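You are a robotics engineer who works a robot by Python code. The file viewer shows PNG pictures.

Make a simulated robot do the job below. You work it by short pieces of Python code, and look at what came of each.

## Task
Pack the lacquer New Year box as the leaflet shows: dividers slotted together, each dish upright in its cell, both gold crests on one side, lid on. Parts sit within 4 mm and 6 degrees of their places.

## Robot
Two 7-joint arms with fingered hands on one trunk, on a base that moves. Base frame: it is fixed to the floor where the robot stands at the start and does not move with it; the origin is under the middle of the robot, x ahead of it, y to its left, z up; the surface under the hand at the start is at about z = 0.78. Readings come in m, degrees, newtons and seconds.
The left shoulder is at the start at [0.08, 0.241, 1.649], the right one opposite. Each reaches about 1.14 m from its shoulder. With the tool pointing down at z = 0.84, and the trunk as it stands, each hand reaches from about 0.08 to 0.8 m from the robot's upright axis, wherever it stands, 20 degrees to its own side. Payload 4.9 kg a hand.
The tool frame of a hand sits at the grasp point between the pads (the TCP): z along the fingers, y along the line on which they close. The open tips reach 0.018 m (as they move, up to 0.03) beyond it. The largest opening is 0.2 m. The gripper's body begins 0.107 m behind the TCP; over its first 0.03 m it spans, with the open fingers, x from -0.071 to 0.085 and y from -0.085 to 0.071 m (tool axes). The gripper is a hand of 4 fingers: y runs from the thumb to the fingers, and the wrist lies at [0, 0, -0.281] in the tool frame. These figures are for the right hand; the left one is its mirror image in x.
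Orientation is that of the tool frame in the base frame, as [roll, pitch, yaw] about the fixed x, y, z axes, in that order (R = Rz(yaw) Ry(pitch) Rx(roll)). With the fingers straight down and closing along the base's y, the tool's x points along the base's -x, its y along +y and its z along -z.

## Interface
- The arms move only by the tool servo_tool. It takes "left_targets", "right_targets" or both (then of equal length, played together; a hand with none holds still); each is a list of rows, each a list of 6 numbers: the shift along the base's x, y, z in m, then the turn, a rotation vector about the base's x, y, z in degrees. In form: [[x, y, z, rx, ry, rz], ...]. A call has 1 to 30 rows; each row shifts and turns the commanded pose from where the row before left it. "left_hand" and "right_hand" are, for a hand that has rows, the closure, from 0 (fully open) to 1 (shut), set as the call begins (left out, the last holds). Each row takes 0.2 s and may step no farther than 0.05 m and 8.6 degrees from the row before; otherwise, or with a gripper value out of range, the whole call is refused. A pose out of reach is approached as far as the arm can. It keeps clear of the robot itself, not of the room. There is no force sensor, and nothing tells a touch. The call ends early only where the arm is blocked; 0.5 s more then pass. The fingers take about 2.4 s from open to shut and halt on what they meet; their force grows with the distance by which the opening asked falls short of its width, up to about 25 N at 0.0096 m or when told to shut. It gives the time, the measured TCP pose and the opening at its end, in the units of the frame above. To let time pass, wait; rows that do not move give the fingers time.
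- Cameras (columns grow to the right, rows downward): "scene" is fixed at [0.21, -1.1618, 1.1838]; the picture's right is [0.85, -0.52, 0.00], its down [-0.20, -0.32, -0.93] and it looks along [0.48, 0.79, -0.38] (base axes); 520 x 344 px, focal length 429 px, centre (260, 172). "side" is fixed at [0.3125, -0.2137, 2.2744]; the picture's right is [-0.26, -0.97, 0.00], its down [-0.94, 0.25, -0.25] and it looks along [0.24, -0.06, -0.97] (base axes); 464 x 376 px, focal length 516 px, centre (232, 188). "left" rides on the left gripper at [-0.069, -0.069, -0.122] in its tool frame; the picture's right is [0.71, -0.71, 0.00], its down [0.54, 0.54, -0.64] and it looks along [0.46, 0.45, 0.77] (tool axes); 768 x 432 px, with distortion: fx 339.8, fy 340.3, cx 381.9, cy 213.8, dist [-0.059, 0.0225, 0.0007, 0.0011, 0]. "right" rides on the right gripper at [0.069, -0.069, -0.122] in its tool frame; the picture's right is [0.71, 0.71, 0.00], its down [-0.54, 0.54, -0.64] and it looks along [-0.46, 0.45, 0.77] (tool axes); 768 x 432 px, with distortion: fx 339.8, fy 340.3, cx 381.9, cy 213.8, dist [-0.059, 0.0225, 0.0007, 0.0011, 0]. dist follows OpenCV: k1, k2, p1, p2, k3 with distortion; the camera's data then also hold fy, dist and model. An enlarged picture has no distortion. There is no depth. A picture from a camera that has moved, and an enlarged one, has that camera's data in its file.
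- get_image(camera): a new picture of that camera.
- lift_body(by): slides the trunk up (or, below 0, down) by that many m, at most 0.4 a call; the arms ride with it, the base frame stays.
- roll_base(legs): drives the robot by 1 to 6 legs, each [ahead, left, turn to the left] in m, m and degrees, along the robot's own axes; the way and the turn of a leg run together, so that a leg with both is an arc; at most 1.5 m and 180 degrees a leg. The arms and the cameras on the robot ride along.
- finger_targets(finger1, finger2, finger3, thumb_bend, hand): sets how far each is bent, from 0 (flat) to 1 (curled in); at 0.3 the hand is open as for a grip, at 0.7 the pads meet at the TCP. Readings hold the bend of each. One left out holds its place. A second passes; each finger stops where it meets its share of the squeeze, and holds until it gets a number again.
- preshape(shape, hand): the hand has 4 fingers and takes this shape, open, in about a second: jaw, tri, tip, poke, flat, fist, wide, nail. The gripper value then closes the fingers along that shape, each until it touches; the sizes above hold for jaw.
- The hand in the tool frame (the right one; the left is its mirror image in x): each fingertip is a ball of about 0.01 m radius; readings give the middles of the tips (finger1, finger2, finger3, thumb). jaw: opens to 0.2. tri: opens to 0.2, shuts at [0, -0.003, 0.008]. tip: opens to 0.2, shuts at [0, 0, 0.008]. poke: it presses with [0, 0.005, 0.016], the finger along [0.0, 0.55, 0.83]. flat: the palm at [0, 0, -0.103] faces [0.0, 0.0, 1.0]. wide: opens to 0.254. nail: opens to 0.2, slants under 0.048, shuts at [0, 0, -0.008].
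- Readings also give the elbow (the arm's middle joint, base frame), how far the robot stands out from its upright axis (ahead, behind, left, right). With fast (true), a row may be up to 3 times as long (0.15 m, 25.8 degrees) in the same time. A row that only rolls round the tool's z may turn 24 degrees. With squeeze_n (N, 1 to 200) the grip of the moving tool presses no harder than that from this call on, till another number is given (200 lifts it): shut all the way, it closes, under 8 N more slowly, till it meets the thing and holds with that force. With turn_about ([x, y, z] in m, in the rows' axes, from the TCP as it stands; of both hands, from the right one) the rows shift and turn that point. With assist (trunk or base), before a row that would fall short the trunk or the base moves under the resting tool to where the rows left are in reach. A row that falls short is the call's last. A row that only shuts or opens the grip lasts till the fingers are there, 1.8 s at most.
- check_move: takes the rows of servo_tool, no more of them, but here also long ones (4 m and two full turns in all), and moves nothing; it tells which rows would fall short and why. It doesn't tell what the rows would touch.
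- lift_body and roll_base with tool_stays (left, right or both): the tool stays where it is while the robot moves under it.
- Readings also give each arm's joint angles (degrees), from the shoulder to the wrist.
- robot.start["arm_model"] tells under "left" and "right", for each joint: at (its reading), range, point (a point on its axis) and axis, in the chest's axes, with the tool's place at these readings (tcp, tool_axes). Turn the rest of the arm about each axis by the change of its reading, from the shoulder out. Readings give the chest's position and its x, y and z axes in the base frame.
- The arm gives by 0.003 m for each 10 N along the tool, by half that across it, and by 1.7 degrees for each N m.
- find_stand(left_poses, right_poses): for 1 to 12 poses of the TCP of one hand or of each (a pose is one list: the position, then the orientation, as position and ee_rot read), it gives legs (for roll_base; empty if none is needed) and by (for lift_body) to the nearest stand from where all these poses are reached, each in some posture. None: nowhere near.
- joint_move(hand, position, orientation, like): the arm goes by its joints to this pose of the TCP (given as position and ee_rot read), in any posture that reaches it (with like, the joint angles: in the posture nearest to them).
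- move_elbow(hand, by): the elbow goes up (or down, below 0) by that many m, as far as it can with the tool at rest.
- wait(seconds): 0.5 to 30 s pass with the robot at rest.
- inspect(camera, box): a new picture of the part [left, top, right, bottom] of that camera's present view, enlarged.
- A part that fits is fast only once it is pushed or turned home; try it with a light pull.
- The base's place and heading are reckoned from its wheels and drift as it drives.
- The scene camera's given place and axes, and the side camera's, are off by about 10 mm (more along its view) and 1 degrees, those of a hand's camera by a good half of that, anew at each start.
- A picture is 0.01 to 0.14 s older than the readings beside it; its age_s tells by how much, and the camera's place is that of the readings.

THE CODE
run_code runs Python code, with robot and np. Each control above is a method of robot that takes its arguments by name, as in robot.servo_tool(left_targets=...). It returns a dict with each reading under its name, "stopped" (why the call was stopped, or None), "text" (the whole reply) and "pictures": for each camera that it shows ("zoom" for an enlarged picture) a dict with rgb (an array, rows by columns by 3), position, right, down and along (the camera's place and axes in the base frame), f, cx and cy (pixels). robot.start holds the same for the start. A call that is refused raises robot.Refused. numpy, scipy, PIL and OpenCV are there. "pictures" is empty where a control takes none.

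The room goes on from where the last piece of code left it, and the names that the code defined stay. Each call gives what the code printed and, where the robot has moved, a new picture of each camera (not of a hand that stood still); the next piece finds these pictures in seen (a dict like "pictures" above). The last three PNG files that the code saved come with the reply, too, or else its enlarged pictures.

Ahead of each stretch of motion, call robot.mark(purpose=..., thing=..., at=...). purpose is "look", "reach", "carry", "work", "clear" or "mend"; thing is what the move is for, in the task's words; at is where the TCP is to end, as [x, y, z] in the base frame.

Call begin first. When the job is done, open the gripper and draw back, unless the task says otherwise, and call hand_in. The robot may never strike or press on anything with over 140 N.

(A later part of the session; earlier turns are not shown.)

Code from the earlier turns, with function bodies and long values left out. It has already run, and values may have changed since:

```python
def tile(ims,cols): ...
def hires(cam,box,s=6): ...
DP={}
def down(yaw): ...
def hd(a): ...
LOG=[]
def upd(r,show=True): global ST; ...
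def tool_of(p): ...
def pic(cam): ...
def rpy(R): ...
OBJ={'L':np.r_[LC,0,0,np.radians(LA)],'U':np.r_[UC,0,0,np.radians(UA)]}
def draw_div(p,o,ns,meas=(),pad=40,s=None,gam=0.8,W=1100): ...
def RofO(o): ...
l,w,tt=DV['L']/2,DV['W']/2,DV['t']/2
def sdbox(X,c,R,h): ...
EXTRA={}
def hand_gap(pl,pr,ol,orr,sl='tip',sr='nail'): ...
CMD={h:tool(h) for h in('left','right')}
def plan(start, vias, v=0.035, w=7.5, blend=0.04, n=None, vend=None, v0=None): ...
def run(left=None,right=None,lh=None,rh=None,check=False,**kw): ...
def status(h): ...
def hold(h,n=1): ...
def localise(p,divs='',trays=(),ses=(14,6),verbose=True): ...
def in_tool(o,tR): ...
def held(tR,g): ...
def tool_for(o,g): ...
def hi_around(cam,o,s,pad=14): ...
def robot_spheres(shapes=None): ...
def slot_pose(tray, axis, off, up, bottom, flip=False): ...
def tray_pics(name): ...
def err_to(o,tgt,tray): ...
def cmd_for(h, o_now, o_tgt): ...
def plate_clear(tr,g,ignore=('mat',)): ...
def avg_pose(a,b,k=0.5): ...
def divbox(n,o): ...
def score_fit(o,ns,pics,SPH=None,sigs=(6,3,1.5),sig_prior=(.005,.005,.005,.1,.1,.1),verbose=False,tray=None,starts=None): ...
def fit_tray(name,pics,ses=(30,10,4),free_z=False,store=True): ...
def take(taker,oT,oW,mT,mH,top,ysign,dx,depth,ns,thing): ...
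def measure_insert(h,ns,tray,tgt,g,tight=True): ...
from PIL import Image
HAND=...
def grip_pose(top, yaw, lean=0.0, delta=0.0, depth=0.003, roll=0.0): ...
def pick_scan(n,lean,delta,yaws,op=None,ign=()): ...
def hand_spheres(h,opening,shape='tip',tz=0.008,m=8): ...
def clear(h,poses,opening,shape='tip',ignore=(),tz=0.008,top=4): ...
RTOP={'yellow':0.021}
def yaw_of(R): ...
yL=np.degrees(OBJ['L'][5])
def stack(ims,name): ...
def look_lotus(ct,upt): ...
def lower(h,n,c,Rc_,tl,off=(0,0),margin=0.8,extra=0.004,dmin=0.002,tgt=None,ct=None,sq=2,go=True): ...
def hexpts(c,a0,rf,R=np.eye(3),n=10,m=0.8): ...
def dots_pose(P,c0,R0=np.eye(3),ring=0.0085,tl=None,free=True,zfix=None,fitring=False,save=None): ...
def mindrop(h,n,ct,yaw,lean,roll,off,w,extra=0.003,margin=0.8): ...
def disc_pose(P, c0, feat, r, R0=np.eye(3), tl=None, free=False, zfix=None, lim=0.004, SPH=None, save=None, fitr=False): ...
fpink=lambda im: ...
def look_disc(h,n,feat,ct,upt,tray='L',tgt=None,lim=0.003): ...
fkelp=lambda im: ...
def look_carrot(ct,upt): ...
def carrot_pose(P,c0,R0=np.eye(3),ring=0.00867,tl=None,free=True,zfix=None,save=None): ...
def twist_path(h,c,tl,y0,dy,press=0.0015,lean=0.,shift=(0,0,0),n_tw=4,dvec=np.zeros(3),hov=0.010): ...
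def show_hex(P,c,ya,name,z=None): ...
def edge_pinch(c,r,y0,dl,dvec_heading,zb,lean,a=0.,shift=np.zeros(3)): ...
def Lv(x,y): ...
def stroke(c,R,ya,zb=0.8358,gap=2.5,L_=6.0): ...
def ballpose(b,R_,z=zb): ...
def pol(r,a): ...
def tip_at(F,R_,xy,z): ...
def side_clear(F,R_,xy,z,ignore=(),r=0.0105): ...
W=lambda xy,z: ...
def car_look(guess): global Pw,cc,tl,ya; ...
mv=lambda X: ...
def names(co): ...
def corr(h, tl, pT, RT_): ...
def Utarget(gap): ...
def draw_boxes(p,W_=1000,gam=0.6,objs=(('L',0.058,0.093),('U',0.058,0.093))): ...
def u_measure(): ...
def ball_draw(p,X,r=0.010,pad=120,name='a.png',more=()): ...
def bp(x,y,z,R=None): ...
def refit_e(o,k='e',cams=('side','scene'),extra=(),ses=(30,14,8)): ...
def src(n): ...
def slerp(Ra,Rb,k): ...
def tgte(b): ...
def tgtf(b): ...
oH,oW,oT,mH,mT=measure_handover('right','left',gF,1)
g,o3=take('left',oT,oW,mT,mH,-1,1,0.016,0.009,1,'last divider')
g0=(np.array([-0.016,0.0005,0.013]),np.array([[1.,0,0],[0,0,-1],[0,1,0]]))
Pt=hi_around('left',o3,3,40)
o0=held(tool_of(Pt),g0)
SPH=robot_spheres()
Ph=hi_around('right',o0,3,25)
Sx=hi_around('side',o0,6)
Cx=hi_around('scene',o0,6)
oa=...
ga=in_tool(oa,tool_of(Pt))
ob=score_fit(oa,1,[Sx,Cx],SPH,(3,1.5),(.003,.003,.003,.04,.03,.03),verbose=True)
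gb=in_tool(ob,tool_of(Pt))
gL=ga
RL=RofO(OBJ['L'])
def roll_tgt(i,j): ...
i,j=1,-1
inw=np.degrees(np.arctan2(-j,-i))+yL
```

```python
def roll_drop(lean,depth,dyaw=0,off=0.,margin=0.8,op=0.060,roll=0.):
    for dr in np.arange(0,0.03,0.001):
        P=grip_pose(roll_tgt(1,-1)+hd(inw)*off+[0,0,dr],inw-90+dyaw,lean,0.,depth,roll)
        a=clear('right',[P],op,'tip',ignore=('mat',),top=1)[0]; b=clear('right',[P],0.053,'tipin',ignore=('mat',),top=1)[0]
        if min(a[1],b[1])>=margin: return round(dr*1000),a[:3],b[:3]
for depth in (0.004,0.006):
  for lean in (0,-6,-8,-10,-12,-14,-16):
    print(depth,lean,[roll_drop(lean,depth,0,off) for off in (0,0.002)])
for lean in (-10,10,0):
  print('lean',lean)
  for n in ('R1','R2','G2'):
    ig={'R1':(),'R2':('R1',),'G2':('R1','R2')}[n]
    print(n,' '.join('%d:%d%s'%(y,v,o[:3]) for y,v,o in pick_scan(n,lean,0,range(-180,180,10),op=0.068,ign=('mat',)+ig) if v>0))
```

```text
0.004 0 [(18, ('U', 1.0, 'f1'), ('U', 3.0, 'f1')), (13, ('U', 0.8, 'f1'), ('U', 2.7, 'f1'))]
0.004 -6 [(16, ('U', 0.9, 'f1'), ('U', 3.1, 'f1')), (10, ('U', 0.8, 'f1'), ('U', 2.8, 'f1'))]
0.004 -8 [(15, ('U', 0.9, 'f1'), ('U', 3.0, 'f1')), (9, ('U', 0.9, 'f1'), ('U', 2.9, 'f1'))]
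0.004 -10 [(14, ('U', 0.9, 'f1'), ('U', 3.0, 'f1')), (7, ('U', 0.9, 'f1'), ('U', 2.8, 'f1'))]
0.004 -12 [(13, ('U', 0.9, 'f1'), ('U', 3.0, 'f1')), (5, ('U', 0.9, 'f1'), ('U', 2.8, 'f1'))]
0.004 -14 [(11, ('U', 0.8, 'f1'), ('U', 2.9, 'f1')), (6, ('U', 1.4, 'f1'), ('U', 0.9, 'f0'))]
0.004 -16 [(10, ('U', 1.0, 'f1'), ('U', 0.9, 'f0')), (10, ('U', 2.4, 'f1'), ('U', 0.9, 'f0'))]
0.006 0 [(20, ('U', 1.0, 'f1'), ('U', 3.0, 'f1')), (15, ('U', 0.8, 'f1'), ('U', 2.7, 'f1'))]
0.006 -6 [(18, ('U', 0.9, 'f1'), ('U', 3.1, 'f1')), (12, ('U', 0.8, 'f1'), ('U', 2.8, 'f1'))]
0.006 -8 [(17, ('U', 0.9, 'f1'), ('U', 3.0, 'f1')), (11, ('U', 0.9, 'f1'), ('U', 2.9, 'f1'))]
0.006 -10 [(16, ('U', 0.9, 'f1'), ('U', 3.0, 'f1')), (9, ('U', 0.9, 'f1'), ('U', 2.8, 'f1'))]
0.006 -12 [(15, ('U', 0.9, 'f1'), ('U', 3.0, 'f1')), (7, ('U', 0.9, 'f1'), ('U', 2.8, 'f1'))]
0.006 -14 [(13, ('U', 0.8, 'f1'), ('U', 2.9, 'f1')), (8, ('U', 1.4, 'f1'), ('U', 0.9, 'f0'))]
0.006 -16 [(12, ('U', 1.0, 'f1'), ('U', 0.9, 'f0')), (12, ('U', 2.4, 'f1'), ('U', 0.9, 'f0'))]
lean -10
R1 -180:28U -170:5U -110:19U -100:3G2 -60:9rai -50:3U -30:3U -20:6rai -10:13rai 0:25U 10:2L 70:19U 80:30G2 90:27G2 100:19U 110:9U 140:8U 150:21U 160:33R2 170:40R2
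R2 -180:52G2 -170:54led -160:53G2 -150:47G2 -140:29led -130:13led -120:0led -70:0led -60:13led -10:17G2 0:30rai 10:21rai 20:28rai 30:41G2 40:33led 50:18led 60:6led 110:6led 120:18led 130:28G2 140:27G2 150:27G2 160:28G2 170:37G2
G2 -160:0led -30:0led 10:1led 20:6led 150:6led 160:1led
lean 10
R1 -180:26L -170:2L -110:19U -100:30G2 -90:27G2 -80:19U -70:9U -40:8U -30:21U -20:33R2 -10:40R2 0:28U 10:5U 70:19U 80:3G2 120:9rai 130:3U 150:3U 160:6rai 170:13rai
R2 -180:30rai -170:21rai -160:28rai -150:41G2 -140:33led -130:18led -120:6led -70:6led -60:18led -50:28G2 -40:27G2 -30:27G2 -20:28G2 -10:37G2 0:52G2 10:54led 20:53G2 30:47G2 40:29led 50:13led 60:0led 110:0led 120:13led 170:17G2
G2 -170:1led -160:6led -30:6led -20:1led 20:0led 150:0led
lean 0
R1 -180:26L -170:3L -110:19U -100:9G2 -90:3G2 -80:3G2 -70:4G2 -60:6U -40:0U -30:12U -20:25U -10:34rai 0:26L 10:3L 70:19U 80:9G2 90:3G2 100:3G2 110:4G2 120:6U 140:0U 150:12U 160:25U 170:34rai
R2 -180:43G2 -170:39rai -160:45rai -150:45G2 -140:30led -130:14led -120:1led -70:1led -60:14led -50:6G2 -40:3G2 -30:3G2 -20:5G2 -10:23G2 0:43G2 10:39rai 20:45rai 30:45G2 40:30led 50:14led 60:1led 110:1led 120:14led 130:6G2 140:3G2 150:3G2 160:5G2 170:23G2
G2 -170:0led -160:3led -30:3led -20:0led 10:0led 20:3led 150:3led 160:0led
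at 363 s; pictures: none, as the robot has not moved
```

```python
EXTRA.pop('in6',None)
for n in ('R1','R2','G1','G2'): HAND[n]='right'
PI=tool_for(tgtf(0.008),gL); print(PI[0],rpy(PI[1]),yaw_of(PI[1]))
GP=grip_pose(DP['R1'],-12,12,0.,0.004); PW=(GP[0]+[0.04,-0.08,0.125],GP[1])
p0,R0c=CMD['right']
trR=plan(CMD['right'],[(p0-R0c[:,2]*0.10,R0c),(np.array([0.66,-0.44,1.0]),slerp(R0c,PW[1],0.6)),PW],v=0.035,w=8,blend=0.03)
p1,R1c=CMD['left']
trL=[CMD['left']]*4+plan(CMD['left'],[(PI[0]+[-0.005,-0.03,0.035],slerp(R1c,PI[1],0.88)),PI],v=0.03,w=7.5,blend=0.03)
N=max(len(trL),len(trR)); print(len(trL),len(trR)); trL+= [trL[-1]]*(N-len(trL)); trR+=[trR[-1]]*(N-len(trR))
print(N,clear('right',trR,0.042,'nail'),clear('left',trL,0.0,'tipin'),plate_clear(trL,gL))
print([float(hand_gap(a,b,0.0,0.042,'tipin','nail')[0]) for a,b in zip(trL,trR)],hand_gap(tool_for(tgtf(-0.053),gL),PW,0.0,0.2,'tip','tip'))
r=run(left=trL,right=trR,check=True)
```

```text
[ 0.5838 -0.0853  0.939 ] [-179.225     0.4321   76.8829] -13.122980019319316
17 16
17 [('G1', 107.8, 'f3', 0), ('R2', 126.2, 'f1', 15), ('U', 127.2, 'f0', 12), ('mat', 129.6, 'f3', 0)] [('U', 20.9, 'f2', 16), ('in5', 41.3, 'f1', 16), ('L', 78.0, 'f2', 16), ('kelp', 90.4, 'f1', 16)] (np.float64(0.008), 'U', 16)
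[10.5, 27.3, 48.2, 61.7, 49.1, 30.5, 28.4, 45.7, 21.1, 1.5, 26.8, 72.5, 102.8, 121.0, 143.3, 155.8, 160.7] (np.float64(129.2), 'f2', 'f3')
every row is in reach
left fingertips at the last pose, as now bent (base frame): [[0.555, -0.215, 0.942], [0.594, -0.086, 0.93], [0.614, 0.042, 0.937], [0.578, -0.083, 0.931]]
right fingertips at the last pose, as now bent (base frame): [[0.775, -0.242, 0.976], [0.77, -0.365, 0.963], [0.725, -0.473, 0.926], [0.729, -0.356, 0.963]]
at 363 s; pictures: scene, side
```

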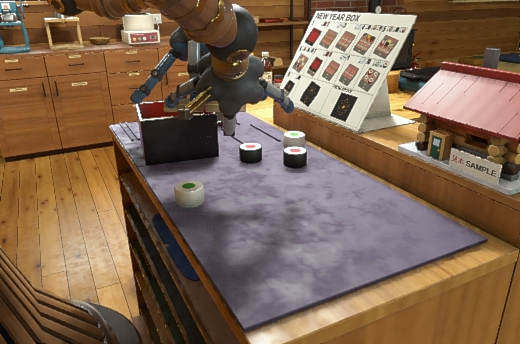

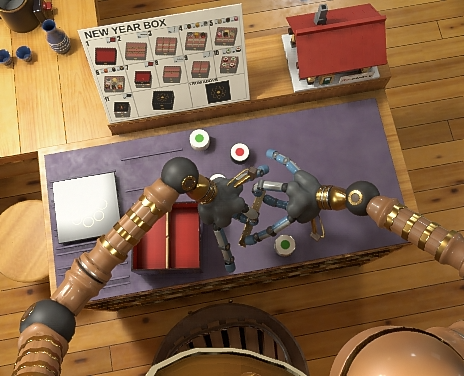

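```python
trR=plan(CMD['right'],[(p0-R0c[:,2]*0.11,R0c),(np.array([0.66,-0.51,1.0]),slerp(R0c,PW[1],0.5)),PW],v=0.035,w=7,blend=0.03)
trL=[CMD['left']]*3+plan(CMD['left'],[(PI[0]+[-0.005,-0.03,0.035],slerp(R1c,PI[1],0.88)),PI],v=0.03,w=7.5,blend=0.03)
N=max(len(trL),len(trR)); print(len(trL),len(trR)); trL+= [trL[-1]]*(N-len(trL)); trR+=[trR[-1]]*(N-len(trR))
print([float(hand_gap(a,b,0.0,0.042,'tipin','nail')[0]) for a,b in zip(trL,trR)])
def plate_hand(o,h,pose,op,sh):
    S,_=hand_spheres(h,op,sh); X=S[:,:3]@pose[1].T+pose[0]; return round(float((sdbox(X,o[:3],RofO(o),np.array([l,w,tt]))-S[:,3]).min())*1000,1)
print([plate_hand(held(a,gL),'right',b,0.042,'nail') for a,b in zip(trL,trR)])
r=run(left=trL,right=trR,check=True)
```

```text
16 18
[10.4, 27.0, 47.8, 69.8, 83.7, 86.4, 100.6, 89.8, 79.0, 79.5, 79.8, 90.4, 114.9, 141.0, 159.0, 160.2, 161.5, 160.7]
[10.2, 29.8, 61.2, 94.8, 104.1, 114.6, 120.2, 104.5, 100.6, 106.1, 108.5, 116.8, 138.0, 163.5, 184.8, 199.8, 196.0, 192.4]
every row is in reach
left fingertips at the last pose, as now bent (base frame): [[0.555, -0.215, 0.942], [0.594, -0.086, 0.93], [0.614, 0.042, 0.937], [0.578, -0.083, 0.931]]
right fingertips at the last pose, as now bent (base frame): [[0.775, -0.242, 0.976], [0.77, -0.364, 0.962], [0.726, -0.472, 0.926], [0.729, -0.356, 0.962]]
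at 363 s; pictures: scene, side
```

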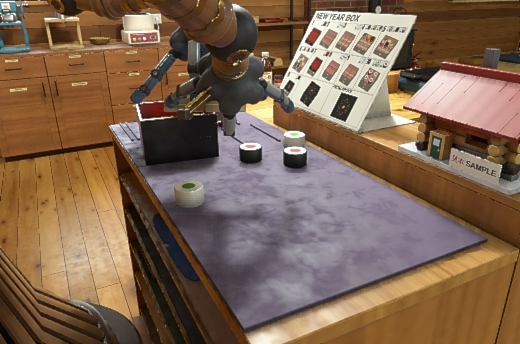

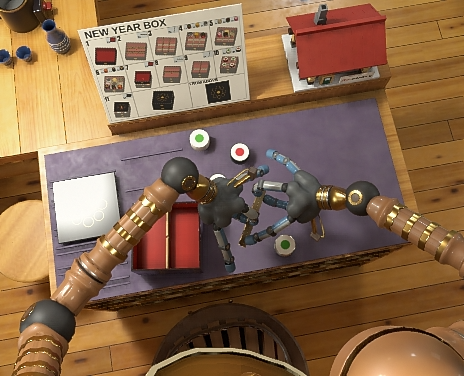

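```python
robot.mark(purpose='clear',thing='last divider',at=PW[0].tolist())
run(right=hold('right'),rh=0.80)
robot.mark(purpose='carry',thing='last divider',at=tool_for(tgtf(-0.0527),gL)[0].tolist())
run(left=trL,right=trR)
o,oA,oC,tl=measure_insert('left',1,'U',lambda:tgtf(0.008),gL,tight=False)
print(in_tool(oC,tl))
```

```text
right t=364.9 [ 0.6077 -0.3718  0.9628] err mm [ 2.6 -1.5  2.3] deg [ 0.22  0.05 -0.31] open 0.0406 q [94.1, 60.4, -132.0, 106.9, 105.3, -26.8, -70.3] chest z 1.568
   tips [[0.1435, 0.0001, -0.0115], [-0.0003, 0.03, -0.0082], [-0.1438, 0.0, -0.012], [0.0002, -0.0301, -0.0081]] [0.0, 0.67, 0.0, 0.57]
left t=369.0 [ 0.584  -0.0855  0.9403] err mm [ 0.3 -0.3  1.3] deg [-0.2   0.34  0.06] open 0.0 q [44.4, 49.8, -111.4, 109.5, 46.4, -87.1, 61.0] chest z 1.5698
   tips [[-0.1285, -0.0004, -0.0002], [0.0002, 0.0085, 0.0076], [0.1291, -0.0005, 0.0003], [-0.001, -0.007, 0.0071]] [0.16, 0.7, 0.16, 0.7]
right t=369.0 [ 0.7508 -0.3585  0.9539] err mm [ 2.6 -0.9  1. ] deg [-0.29  0.14  0.05] open 0.0406 q [49.1, 74.9, -119.7, 93.7, 76.8, -52.0, 62.1] chest z 1.5698
   tips [[0.1467, 0.0006, -0.0137], [-0.0003, 0.03, -0.0082], [-0.1462, 0.0001, -0.0128], [0.0002, -0.0301, -0.0081]] [0.0, 0.67, 0.0, 0.57]
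tray U [ 0.5806 -0.101   0.9037] moved mm [-0.    0.02  0.02] deg 0.04 [('si+x', 0.3), ('si-y', 0.5), ('si-x', 0.3), ('si+y', 0.3), ('sc+x', 0.6), ('sc-y', 0.3), ('sc+y', 0.0)]
dl [-0.4  0.9 -1.2] [0. 0. 0.] n 4 res 0.12 0.2
rigid (array([0.54, 0.29, 0.21]), array([0.28, 0.28, 0.02]))
hand (array([ 0.63,  0.15, -0.15]), array([ 0.78,  0.71, -0.34]))
all (array([ 0.63, -0.3 , -0.99]), array([ 0.97,  1.38, -0.71]))
(array([-0.0159,  0.0012,  0.0135]), array([[ 0.9997, -0.0116,  0.0215],
       [ 0.0215,  0.0012, -0.9998],
       [ 0.0115,  0.9999,  0.0015]]))
at 369 s; pictures: scene, right, left, side, z1.png, z2.png
```

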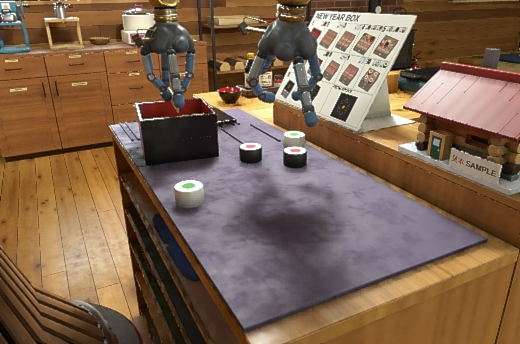

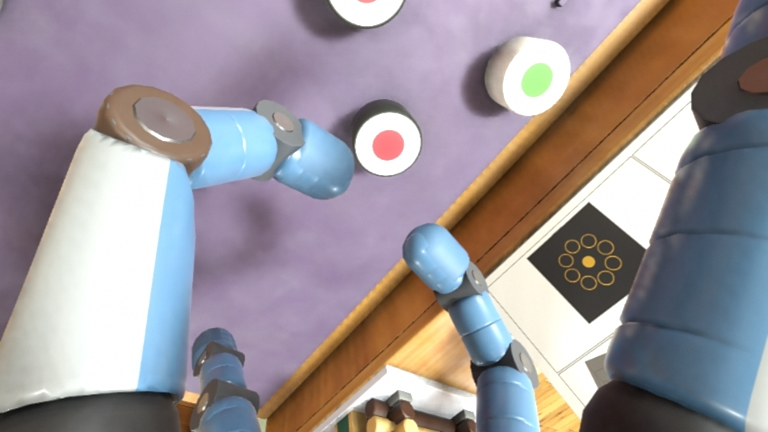

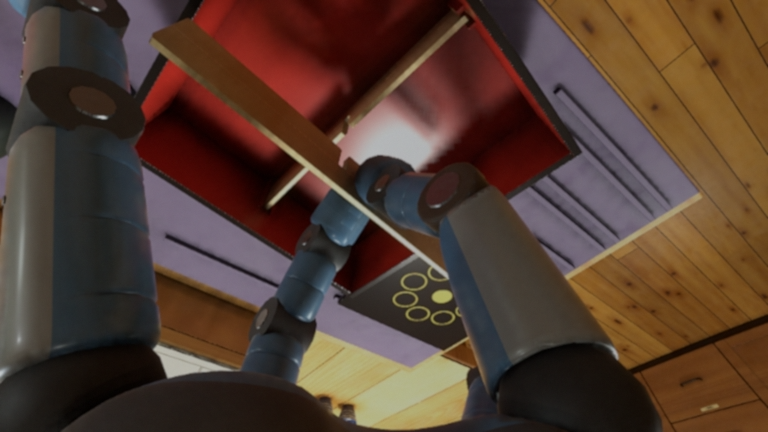

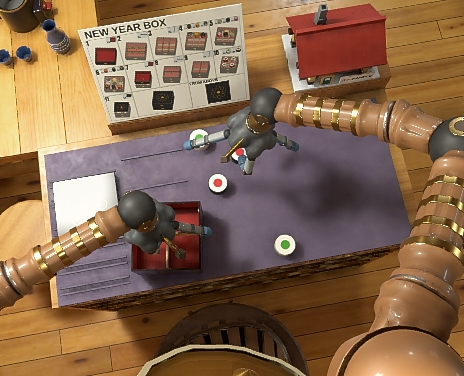

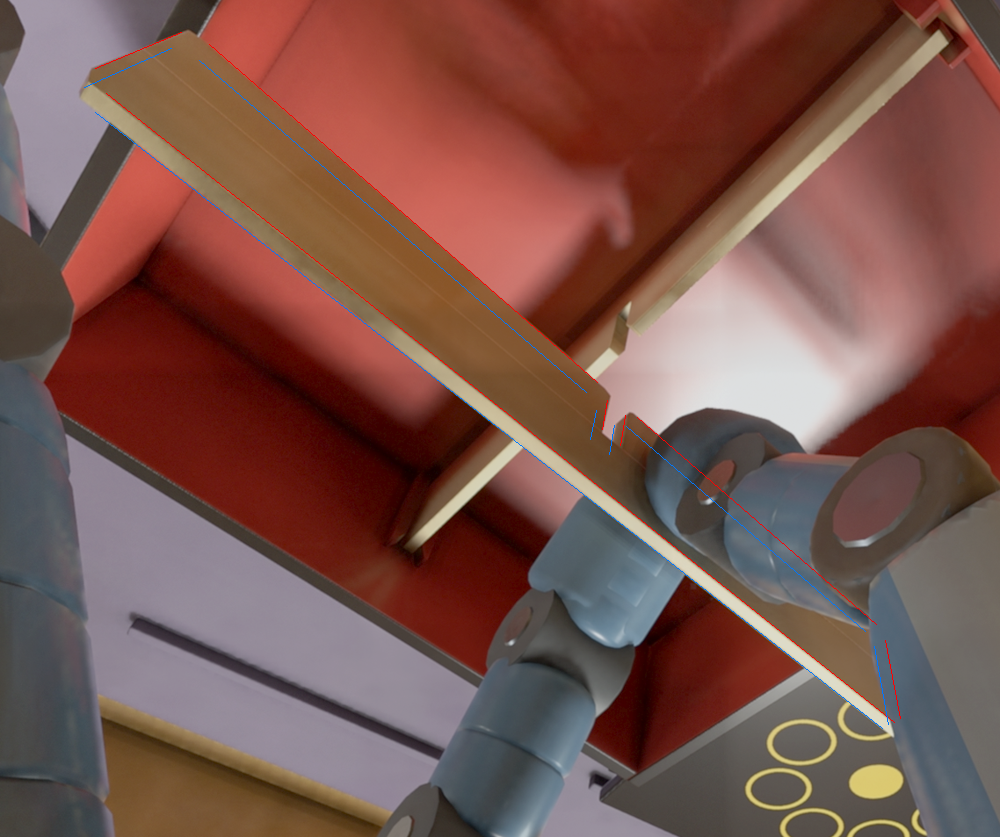

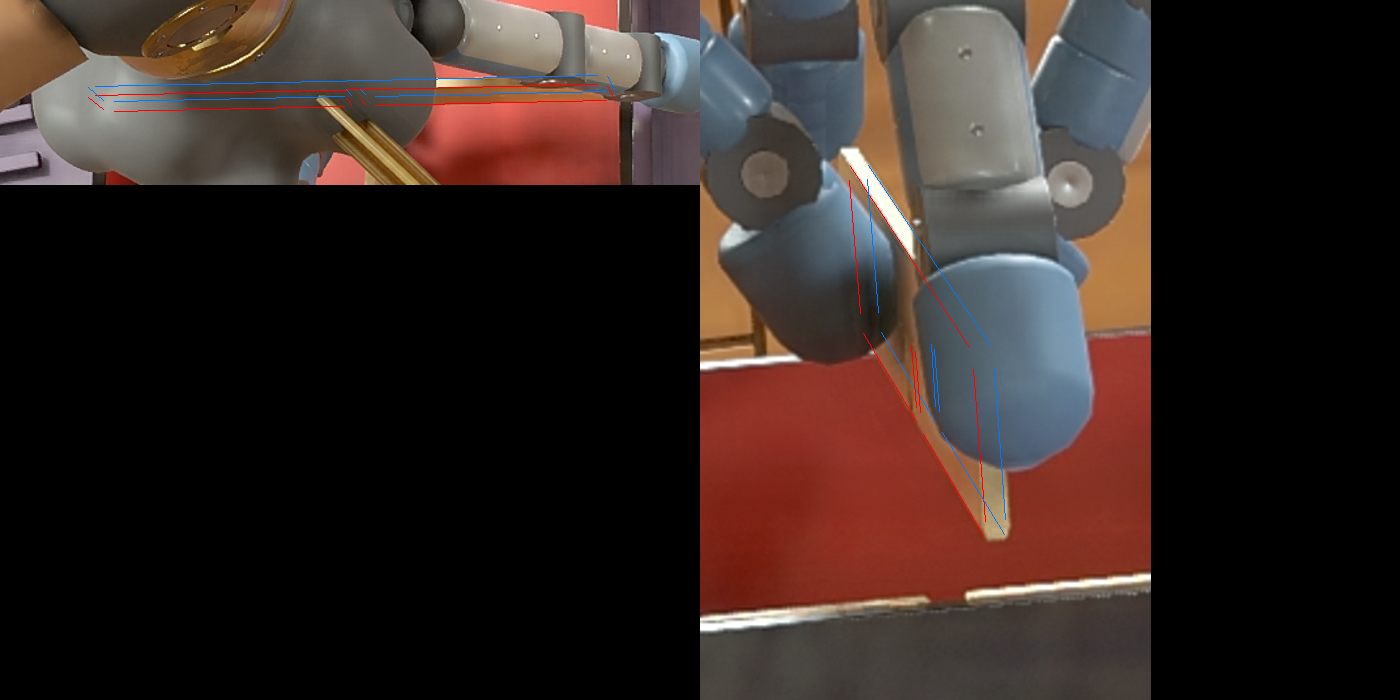

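```python
upd(robot.finger_targets(finger1=0.0,finger3=0.0,hand='left')); status('left')
oN=avg_pose(oA,oC,0.3); gL=in_tool(oN,tl)
c1=cmd_for('left',oN,tgtf(0.004)); c2=cmd_for('left',oN,tgtf(-0.017))
robot.mark(purpose='work',thing='last divider',at=(c2[0]-[0,0,0.0357]).tolist())
run(left=plan(CMD['left'],[c1,c2],v=0.008,w=2,blend=0.002,vend=0.002))
o,oA,oC,tl=measure_insert('left',1,'U',lambda:tgtf(-0.017),gL,tight=True)
```

```text
left t=369.9 [ 0.5827 -0.0843  0.9393] err mm [-1.1  1.   0.3] deg [-0.26  0.39  0.05] open 0.1142 q [44.5, 49.8, -111.5, 109.6, 46.4, -87.1, 61.0] chest z 1.5698
   tips [[-0.1285, -0.0004, -0.0002], [0.0002, 0.0085, 0.0076], [0.1404, 0.0, -0.0078], [-0.001, -0.007, 0.0071]] [0.16, 0.7, 0.0, 0.7]
left t=371.0 [ 0.5838 -0.0855  0.9153] err mm [0.6 0.5 0.7] deg [-0.27  0.13  0.11] open 0.1142 q [44.0, 49.2, -113.5, 107.6, 43.9, -84.9, 62.1] chest z 1.5688
   tips [[-0.1285, -0.0004, -0.0002], [0.0002, 0.0085, 0.0076], [0.1397, 0.0001, -0.0092], [-0.001, -0.007, 0.0071]] [0.16, 0.7, 0.0, 0.7]
tray U [ 0.5806 -0.101   0.9038] moved mm [0.   0.01 0.01] deg -0.01 [('si+x', 0.3), ('si-y', 0.6), ('si-x', 0.3), ('si+y', 0.4), ('sc+x', 0.7), ('sc-y', 0.3), ('sc+y', 0.0)]
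dl [-0.9  0.5 -0.4] [0.   0.02 0.02] n 4 res 0.08 0.2
rigid (array([0.34, 0.31, 0.1 ]), array([-0.2 ,  0.01,  0.08]))
hand (array([0.27, 0.25, 0.03]), array([-0.15,  0.09,  0.07]))
all (array([ 0.28,  0.07, -0.23]), array([-0.05,  0.3 , -0.1 ]))
at 371 s; pictures: scene, left, side, z1.png, z2.png
```

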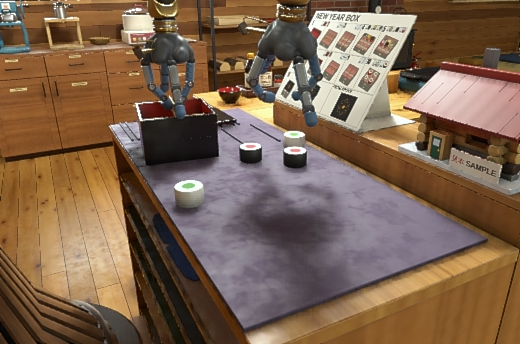

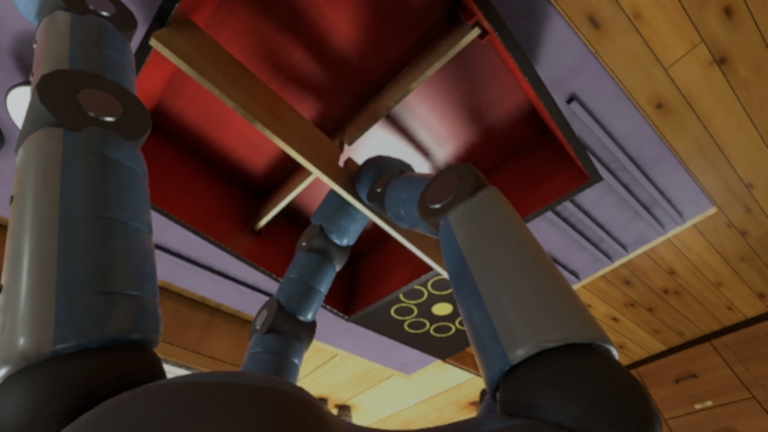

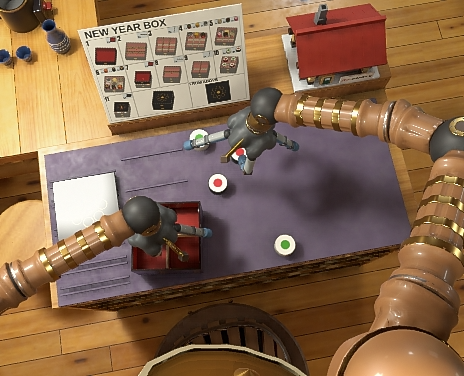

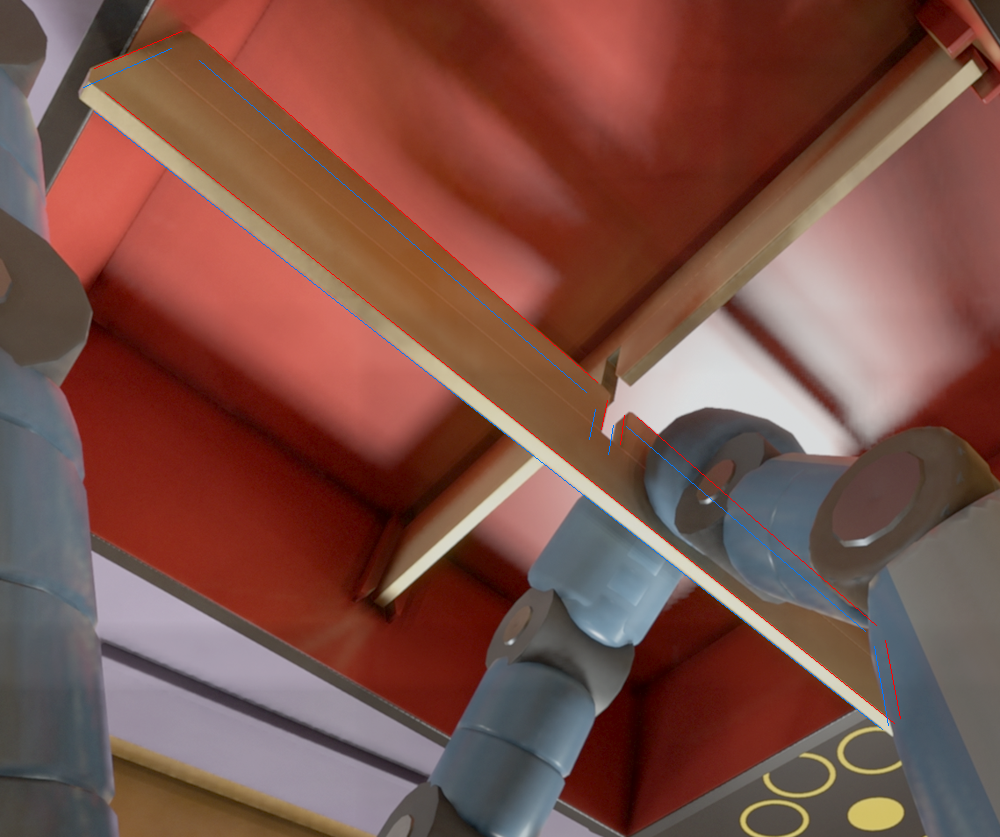

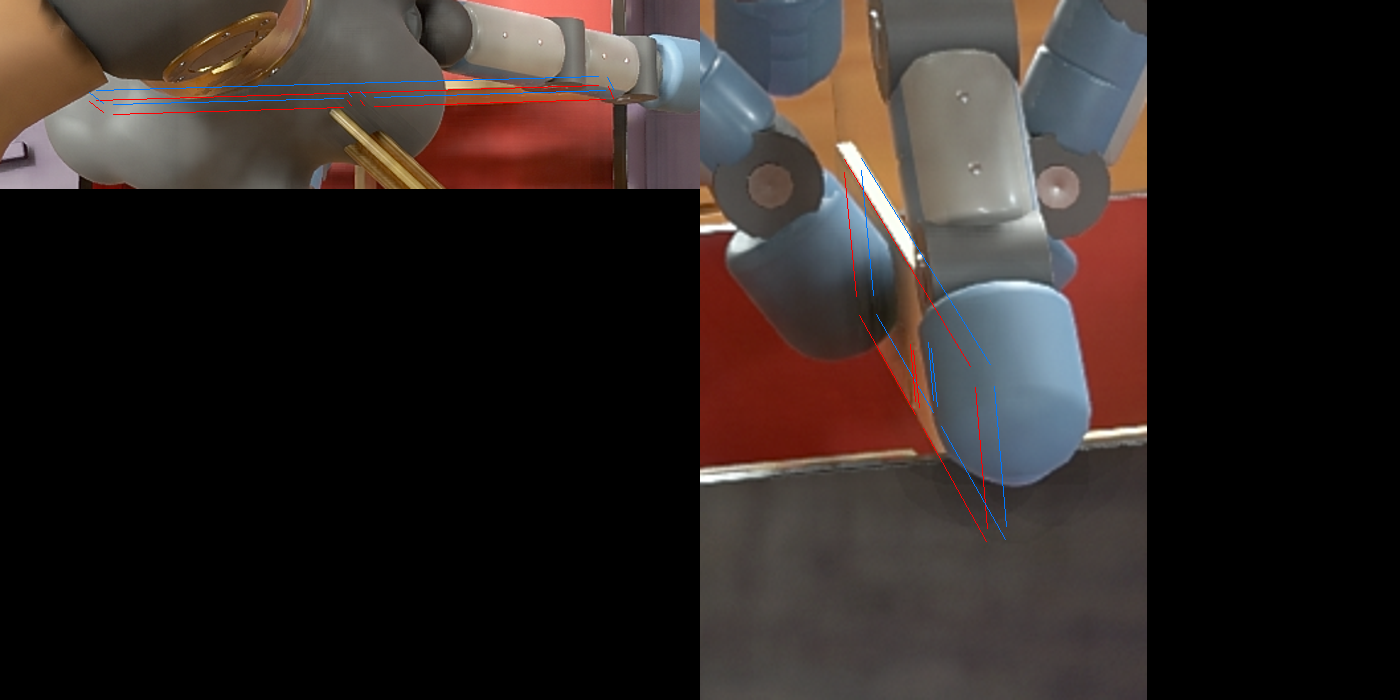

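```python
upd(robot.finger_targets(finger1=0.0,hand='left')); status('left')
P=pic('left'); Image.fromarray(P['rgb']).save('a.png')
```

```text
left t=371.9 [ 0.5836 -0.0855  0.9156] err mm [0.3 0.5 1. ] deg [-0.3   0.12  0.1 ] open 0.1142 q [44.0, 49.2, -113.5, 107.6, 43.9, -84.9, 62.1] chest z 1.5688
   tips [[-0.1285, -0.0004, -0.0002], [0.0002, 0.0085, 0.0076], [0.1401, -0.0001, -0.0111], [-0.001, -0.007, 0.0071]] [0.15, 0.7, 0.0, 0.7]
at 372 s; pictures: scene, side, a.png
```

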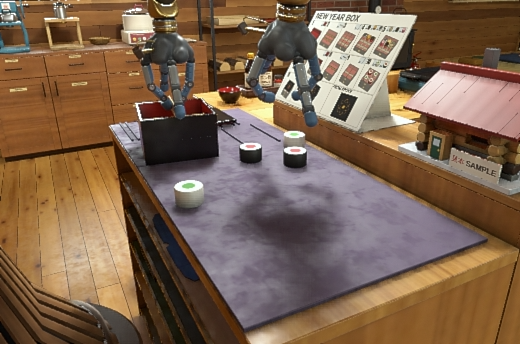

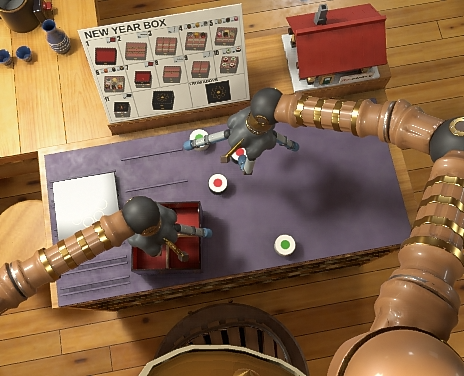

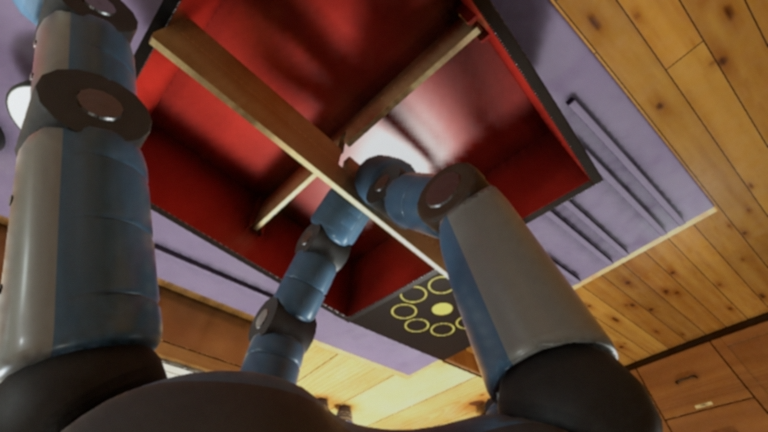

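```python
for e in LOG:
    if e.get('time') and (95<e['time']<112 or e['time']>362) and 'left_fingertips' in e: print(round(e['time'],1),e['left_fingertips'][0],e['left_fingertips'][2],e['left_bend'],e.get('left_shape'),e['left_opening'])
print(LOG[-1]['text'])
```

```text
96.4 [-0.1182, 0.0003, 0.0052] [0.1195, -0.0002, 0.0049] [0.24, 0.71, 0.24, 0.7] tip 0.0001
100.3 [-0.1146, -0.0001, 0.0067] [0.1149, -0.0002, 0.0062] [0.26, 0.71, 0.26, 0.7] tip 0.0001
101.2 [-0.1442, 0.0003, -0.0108] [0.1447, -0.0008, -0.0111] [0.0, 0.31, 0.0, 0.32] nail 0.1889
103.9 [-0.1423, -0.0006, -0.0102] [0.1464, 0.0001, -0.0126] [0.0, 0.65, 0.0, 0.53] nail 0.0546
105.8 [-0.1447, 0.0004, -0.0128] [0.1385, 0.0001, -0.0057] [0.0, 0.67, 0.0, 0.57] nail 0.0418
106.9 [-0.1397, 0.0002, -0.0081] [0.1385, 0.0001, -0.0057] [0.0, 0.71, 0.0, 0.59] nail 0.0285
108.6 [-0.1217, 0.0004, 0.0035] [0.1294, -0.0003, 0.0003] [0.22, 0.71, 0.16, 0.6] nail 0.0243
363.4 [-0.1343, -0.0004, -0.0036] [0.1301, -0.0003, -0.0001] [0.12, 0.7, 0.15, 0.7] tip 0.0
364.9 [-0.1285, -0.0004, -0.0002] [0.1291, -0.0005, 0.0003] [0.16, 0.7, 0.16, 0.7] tip 0.0
369.0 [-0.1285, -0.0004, -0.0002] [0.1291, -0.0005, 0.0003] [0.16, 0.7, 0.16, 0.7] tip 0.0
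369.9 [-0.1285, -0.0004, -0.0002] [0.1404, 0.0, -0.0078] [0.16, 0.7, 0.0, 0.7] fingers 0.1142
371.0 [-0.1285, -0.0004, -0.0002] [0.1397, 0.0001, -0.0092] [0.16, 0.7, 0.0, 0.7] fingers 0.1142
371.9 [-0.1285, -0.0004, -0.0002] [0.1401, -0.0001, -0.0111] [0.15, 0.7, 0.0, 0.7] fingers 0.1142
time: 371.9
left_position: [0.584, -0.0844, 0.9136]
left_ee_rot: [180.0, -0.1, 77.4]
left_opening: 0.1142
left_shape: fingers
left_bend: [0.15, 0.7, 0.0, 0.7]
left_fingertips: [[-0.1285, -0.0004, -0.0002], [0.0002, 0.0085, 0.0076], [0.1401, -0.0001, -0.0111], [-0.001, -0.007, 0.0071]]
left_joint angles: [44.0, 49.2, -113.5, 107.6, 43.9, -84.9, 62.1]
left_elbow: [0.4432, 0.3016, 1.2626]
right_position: [0.7494, -0.3595, 0.9543]
right_ee_rot: [-180.0, -11.9, 78.0]
right_opening: 0.0406
right_shape: nail
right_bend: [0.0, 0.67, 0.0, 0.57]
right_fingertips: [[0.1467, 0.0006, -0.0137], [-0.0003, 0.03, -0.0082], [-0.1462, 0.0001, -0.0128], [0.0002, -0.0301, -0.0081]]
right_joint angles: [49.2, 75.1, -119.7, 94.0, 76.8, -52.0, 62.1]
right_elbow: [0.4846, -0.681, 1.4337]
trunk travel left (down, up): [-0.587, 0.253]
robot x, y, heading: [0.101, -0.1392, 0.2]
stands out: [0.743, 0.3, 0.515, 0.627]
chest position: [0.1068, -0.1423, 1.5688]
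chest axes: [[1.0, 0.0, -0.0043], [0.0, 1.0, 0.0007], [0.0043, -0.0007, 1.0]]
at 372 s; pictures: none, as the robot has not moved
```

```python
oN=avg_pose(o,oC,0.5); oN[:3]=(oC[:3]+oA[:3])/2
c1=cmd_for('left',oN,tgtf(-0.021)); c2=cmd_for('left',oN,tgtf(-0.046))
run(left=plan(CMD['left'],[c1,c2],v=0.007,w=2,blend=0.002,vend=0.002))
o,oA,oC,tl=measure_insert('left',1,'U',lambda:tgtf(-0.046),gL,tight=True)
```

```text
left t=373.4 [ 0.5834 -0.0856  0.888 ] err mm [0.1 0.8 2.2] deg [-0.87  0.1  -0.03] open 0.1195 q [44.2, 47.7, -114.7, 104.3, 42.5, -81.9, 60.6] chest z 1.5688
   tips [[-0.1335, 0.001, -0.0029], [0.0002, 0.0085, 0.0076], [0.1401, -0.0001, -0.0111], [-0.001, -0.007, 0.0071]] [0.12, 0.7, 0.0, 0.7]
tray U [ 0.5806 -0.1009  0.9038] moved mm [0.02 0.08 0.05] deg -0.0 [('si+x', 0.0), ('si-y', 0.6), ('si-x', 0.5), ('si+y', 0.4), ('sc+x', 0.7), ('sc-y', 0.5), ('sc-x', 3.0), ('sc+y', 0.0)]
dl [-0.4  0.5 -0.4] [-0.07 -0.05  0.09] n 3 res 0.11 0.2
rigid (array([0.03, 0.13, 1.84]), array([-0.33,  0.5 ,  0.02]))
hand (array([-0.13, -0.2 ,  2.36]), array([0.13, 1.49, 1.44]))
all (array([-0.02, -0.  ,  2.6 ]), array([0.27, 2.01, 1.2 ]))
at 373 s; pictures: scene, left, side, z1.png, z2.png
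```

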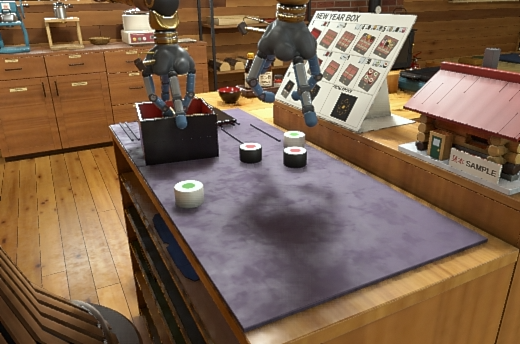

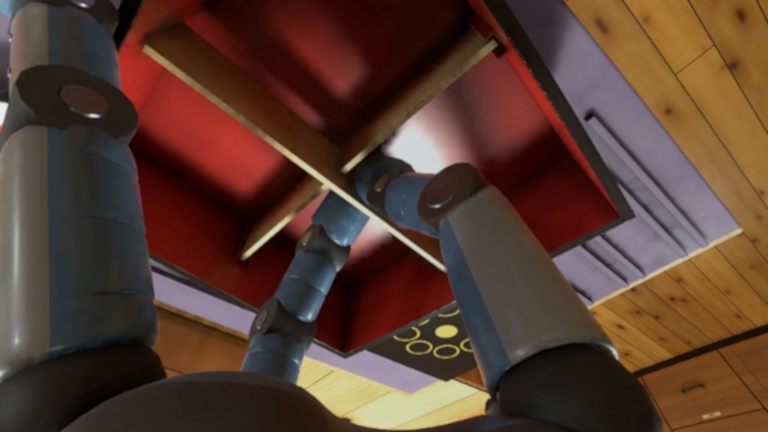

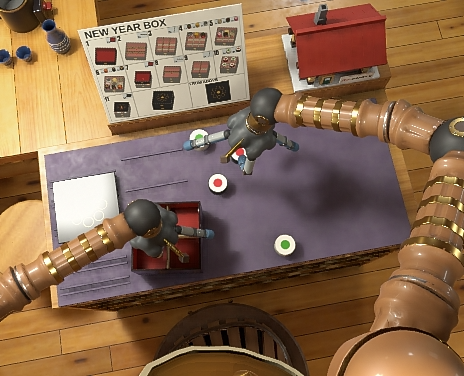

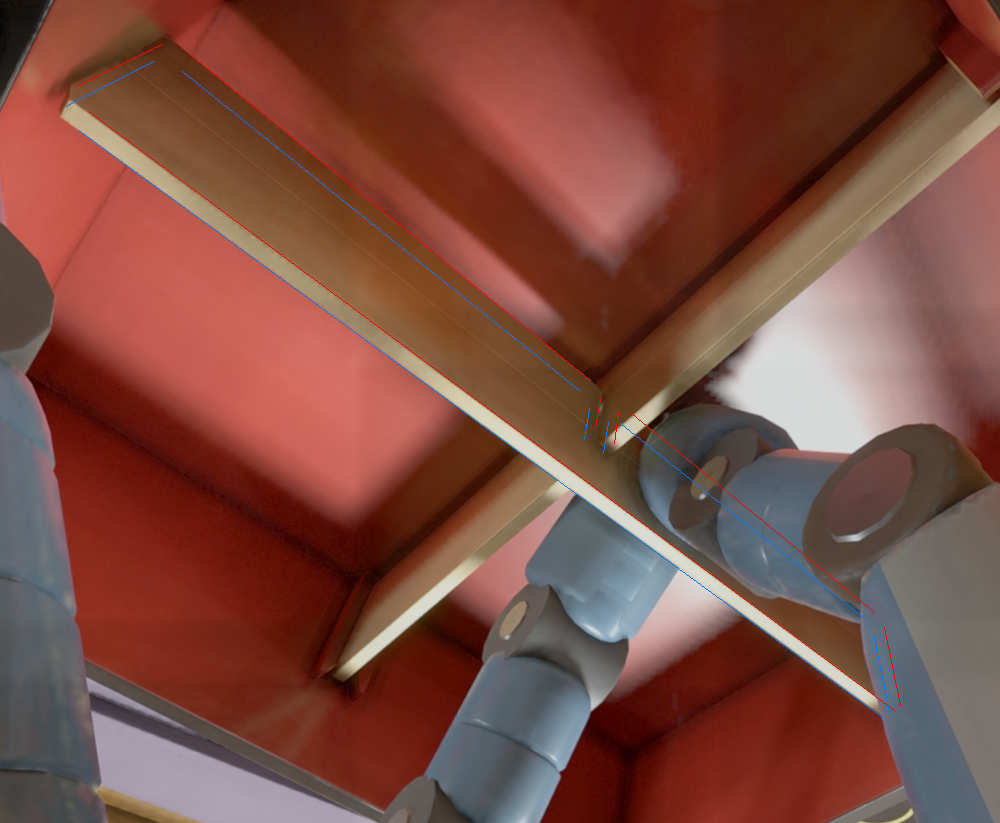

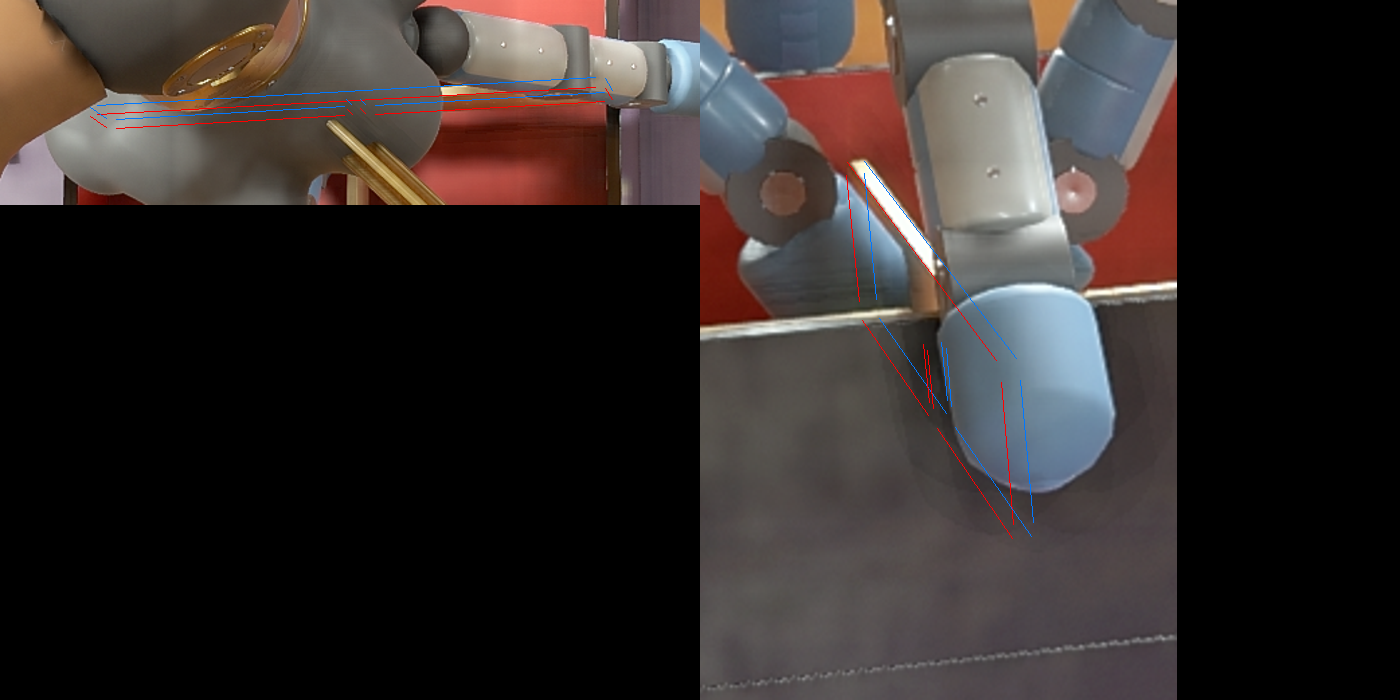

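```python
run(left=hold('left'),lh=0.89)
St,Ct=tray_pics('U'); fit_tray('U',[St,Ct])
P=hires('left',[60,0,700,400],3); tl=localise(P,trays=['U'],ses=(20,8,4)); SPH=robot_spheres()
res=[]
for b in (-0.053,-0.049,-0.045):
    oo=score_fit(tgtf(b),1,[P],SPH,(5,2),(.0006,.002,.0006,.04,.03,.03),tray='U',verbose=True); print(b,err_to(oo,tgtf(-0.053),'U')); res.append(oo)
draw_div(P,tgtf(-0.053),1,[],pad=110,W=1100,gam=0.6).save('a.png')
```

```text
left t=374.9 [ 0.5829 -0.0847  0.886 ] err mm [-0.5  1.7  0.2] deg [ 0.04 -0.1   0.07] open 0.0216 q [43.6, 47.6, -114.7, 104.0, 42.0, -82.6, 61.2] chest z 1.5688
   tips [[-0.1448, -0.0002, -0.0126], [-0.0002, 0.0212, 0.0077], [0.1452, -0.0006, -0.0128], [-0.0004, -0.0211, 0.0084]] [0.0, 0.66, 0.0, 0.66]
tray U [ 0.5806 -0.101   0.9038] moved mm [-0.02 -0.09 -0.01] deg -0.01 [('si+x', 0.2), ('si-y', 0.5), ('si-x', 0.3), ('si+y', 0.4), ('sc+x', 0.8), ('sc-y', 0.5), ('sc-x', 0.6), ('sc+y', 0.1)]
dl [ 0.3  0.1 -0.3] [-0.05 -0.07  0.03] n 4 res 0.07 0.1
-133.9 [-0.7 -0.5  0.2] [-0.8 -1.1 -0.7]
-0.053 (array([-0.67,  0.21,  0.46]), array([-0.79, -0.67,  1.08]))
-134.5 [-0.5  3.2  0.4] [-0.9 -1.  -0.5]
-0.049 (array([-0.48,  0.38,  0.82]), array([-0.9 , -0.46,  0.96]))
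-132.0 [0.1 6.3 0.9] [-1.2 -0.5  0.4]
-0.045 (array([0.06, 0.87, 1.7 ]), array([-1.19,  0.42,  0.48]))
at 375 s; pictures: scene, left, side, a.png
```

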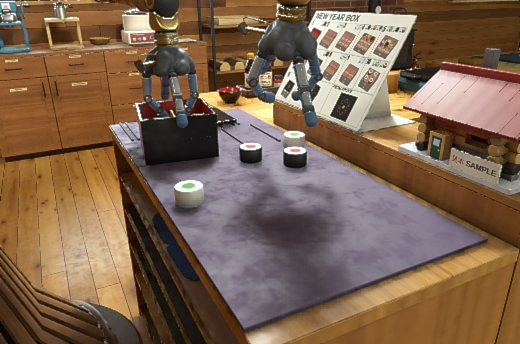

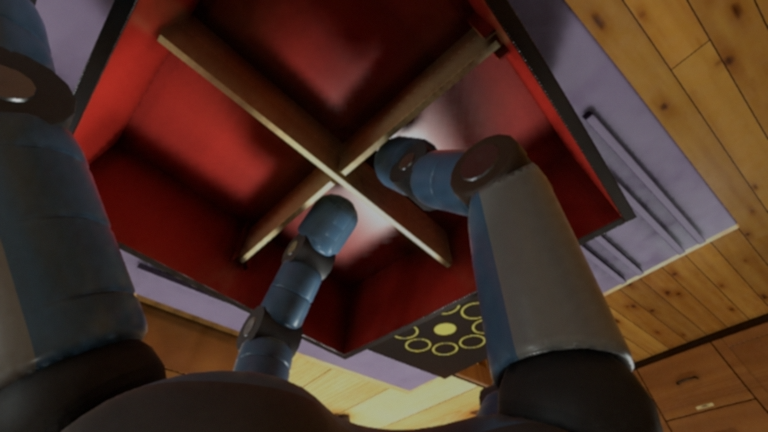

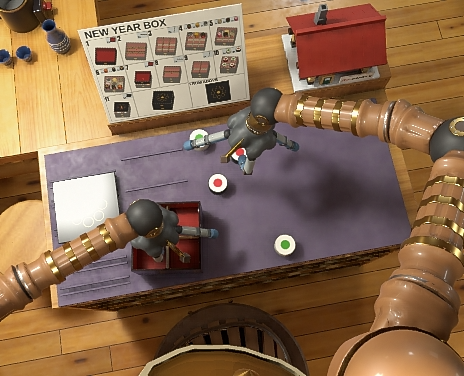

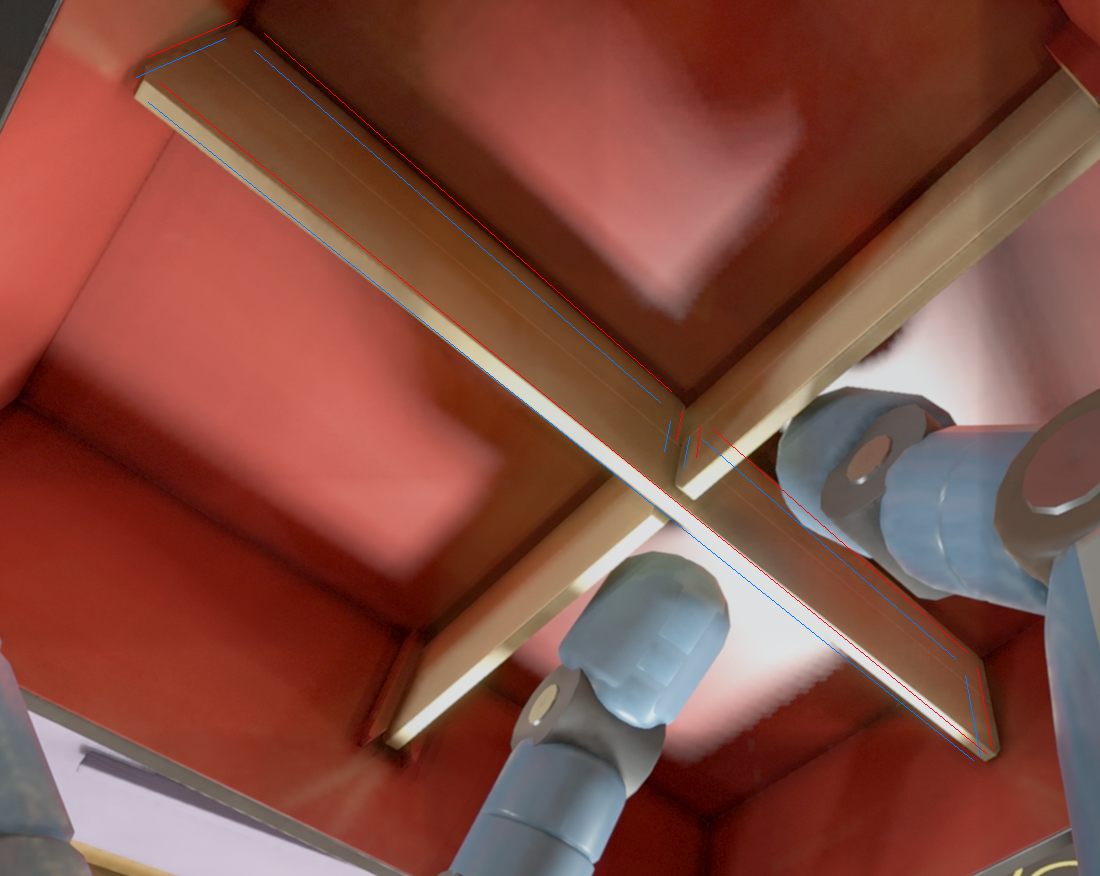

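```python
divbox('in6',tgtf(-0.053))
for n in ('R1','R2','G1','G2'): RTOP[n]=0.0265
p0,R0c=CMD['left']; PY2=(np.array([0.735,0.20,0.99]),down(-5))
trL=plan(CMD['left'],[(p0+[0,0,0.075],R0c),(np.array([0.64,0.06,0.99]),down(-9)),PY2],v=0.04,w=7,blend=0.025)
GP=grip_pose(DP['R1'],-12,12,0.,0.004); hov=(GP[0]+[0,0,0.03],GP[1])
trR=plan(CMD['right'],[(GP[0]+[0.004,-0.008,0.085],GP[1]),hov],v=0.018,blend=0.03,vend=0.004); N=max(len(trL),len(trR)); print(len(trL),len(trR))
trR=[CMD['right']]*(N-len(trR))+trR; trL+=[trL[-1]]*(N-len(trL))
ops=np.clip(0.2-np.arange(0,N)*0.2*0.2/2.6,0.07,1)
print(clear('left',trL,0.022,'tip'),[clear('right',[p],o_,'tip',top=1)[0][:2] for p,o_ in zip(trR,ops)],min(hand_gap(a,b,0.022,o_,'tip','tip')[0] for a,b,o_ in zip(trL,trR,ops)))
r=run(left=trL,right=trR,check=True)
```

```text
14 9
[('in5', 4.0, 'f3', 0), ('in6', 9.1, 'f1', 0), ('U', 15.7, 'f2', 0), ('roe', 48.0, 'f1', 0)] [('leaflet', 92.4), ('leaflet', 99.0), ('leaflet', 105.6), ('leaflet', 112.2), ('R2', 111.3), ('R2', 105.4), ('R2', 97.5), ('U', 88.7), ('U', 75.3), ('U', 61.0), ('U', 50.9), ('R1', 41.0), ('R1', 26.8), ('R1', 20.3)] 122.8
every row is in reach
left fingertips at the last pose, as now bent (base frame): [[0.724, 0.056, 1.003], [0.757, 0.199, 0.981], [0.749, 0.346, 1.002], [0.715, 0.203, 0.981]]
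right fingertips at the last pose, as now bent (base frame): [[0.739, -0.141, 0.902], [0.739, -0.286, 0.867], [0.68, -0.42, 0.842], [0.68, -0.273, 0.867]]
at 375 s; pictures: scene, side
```

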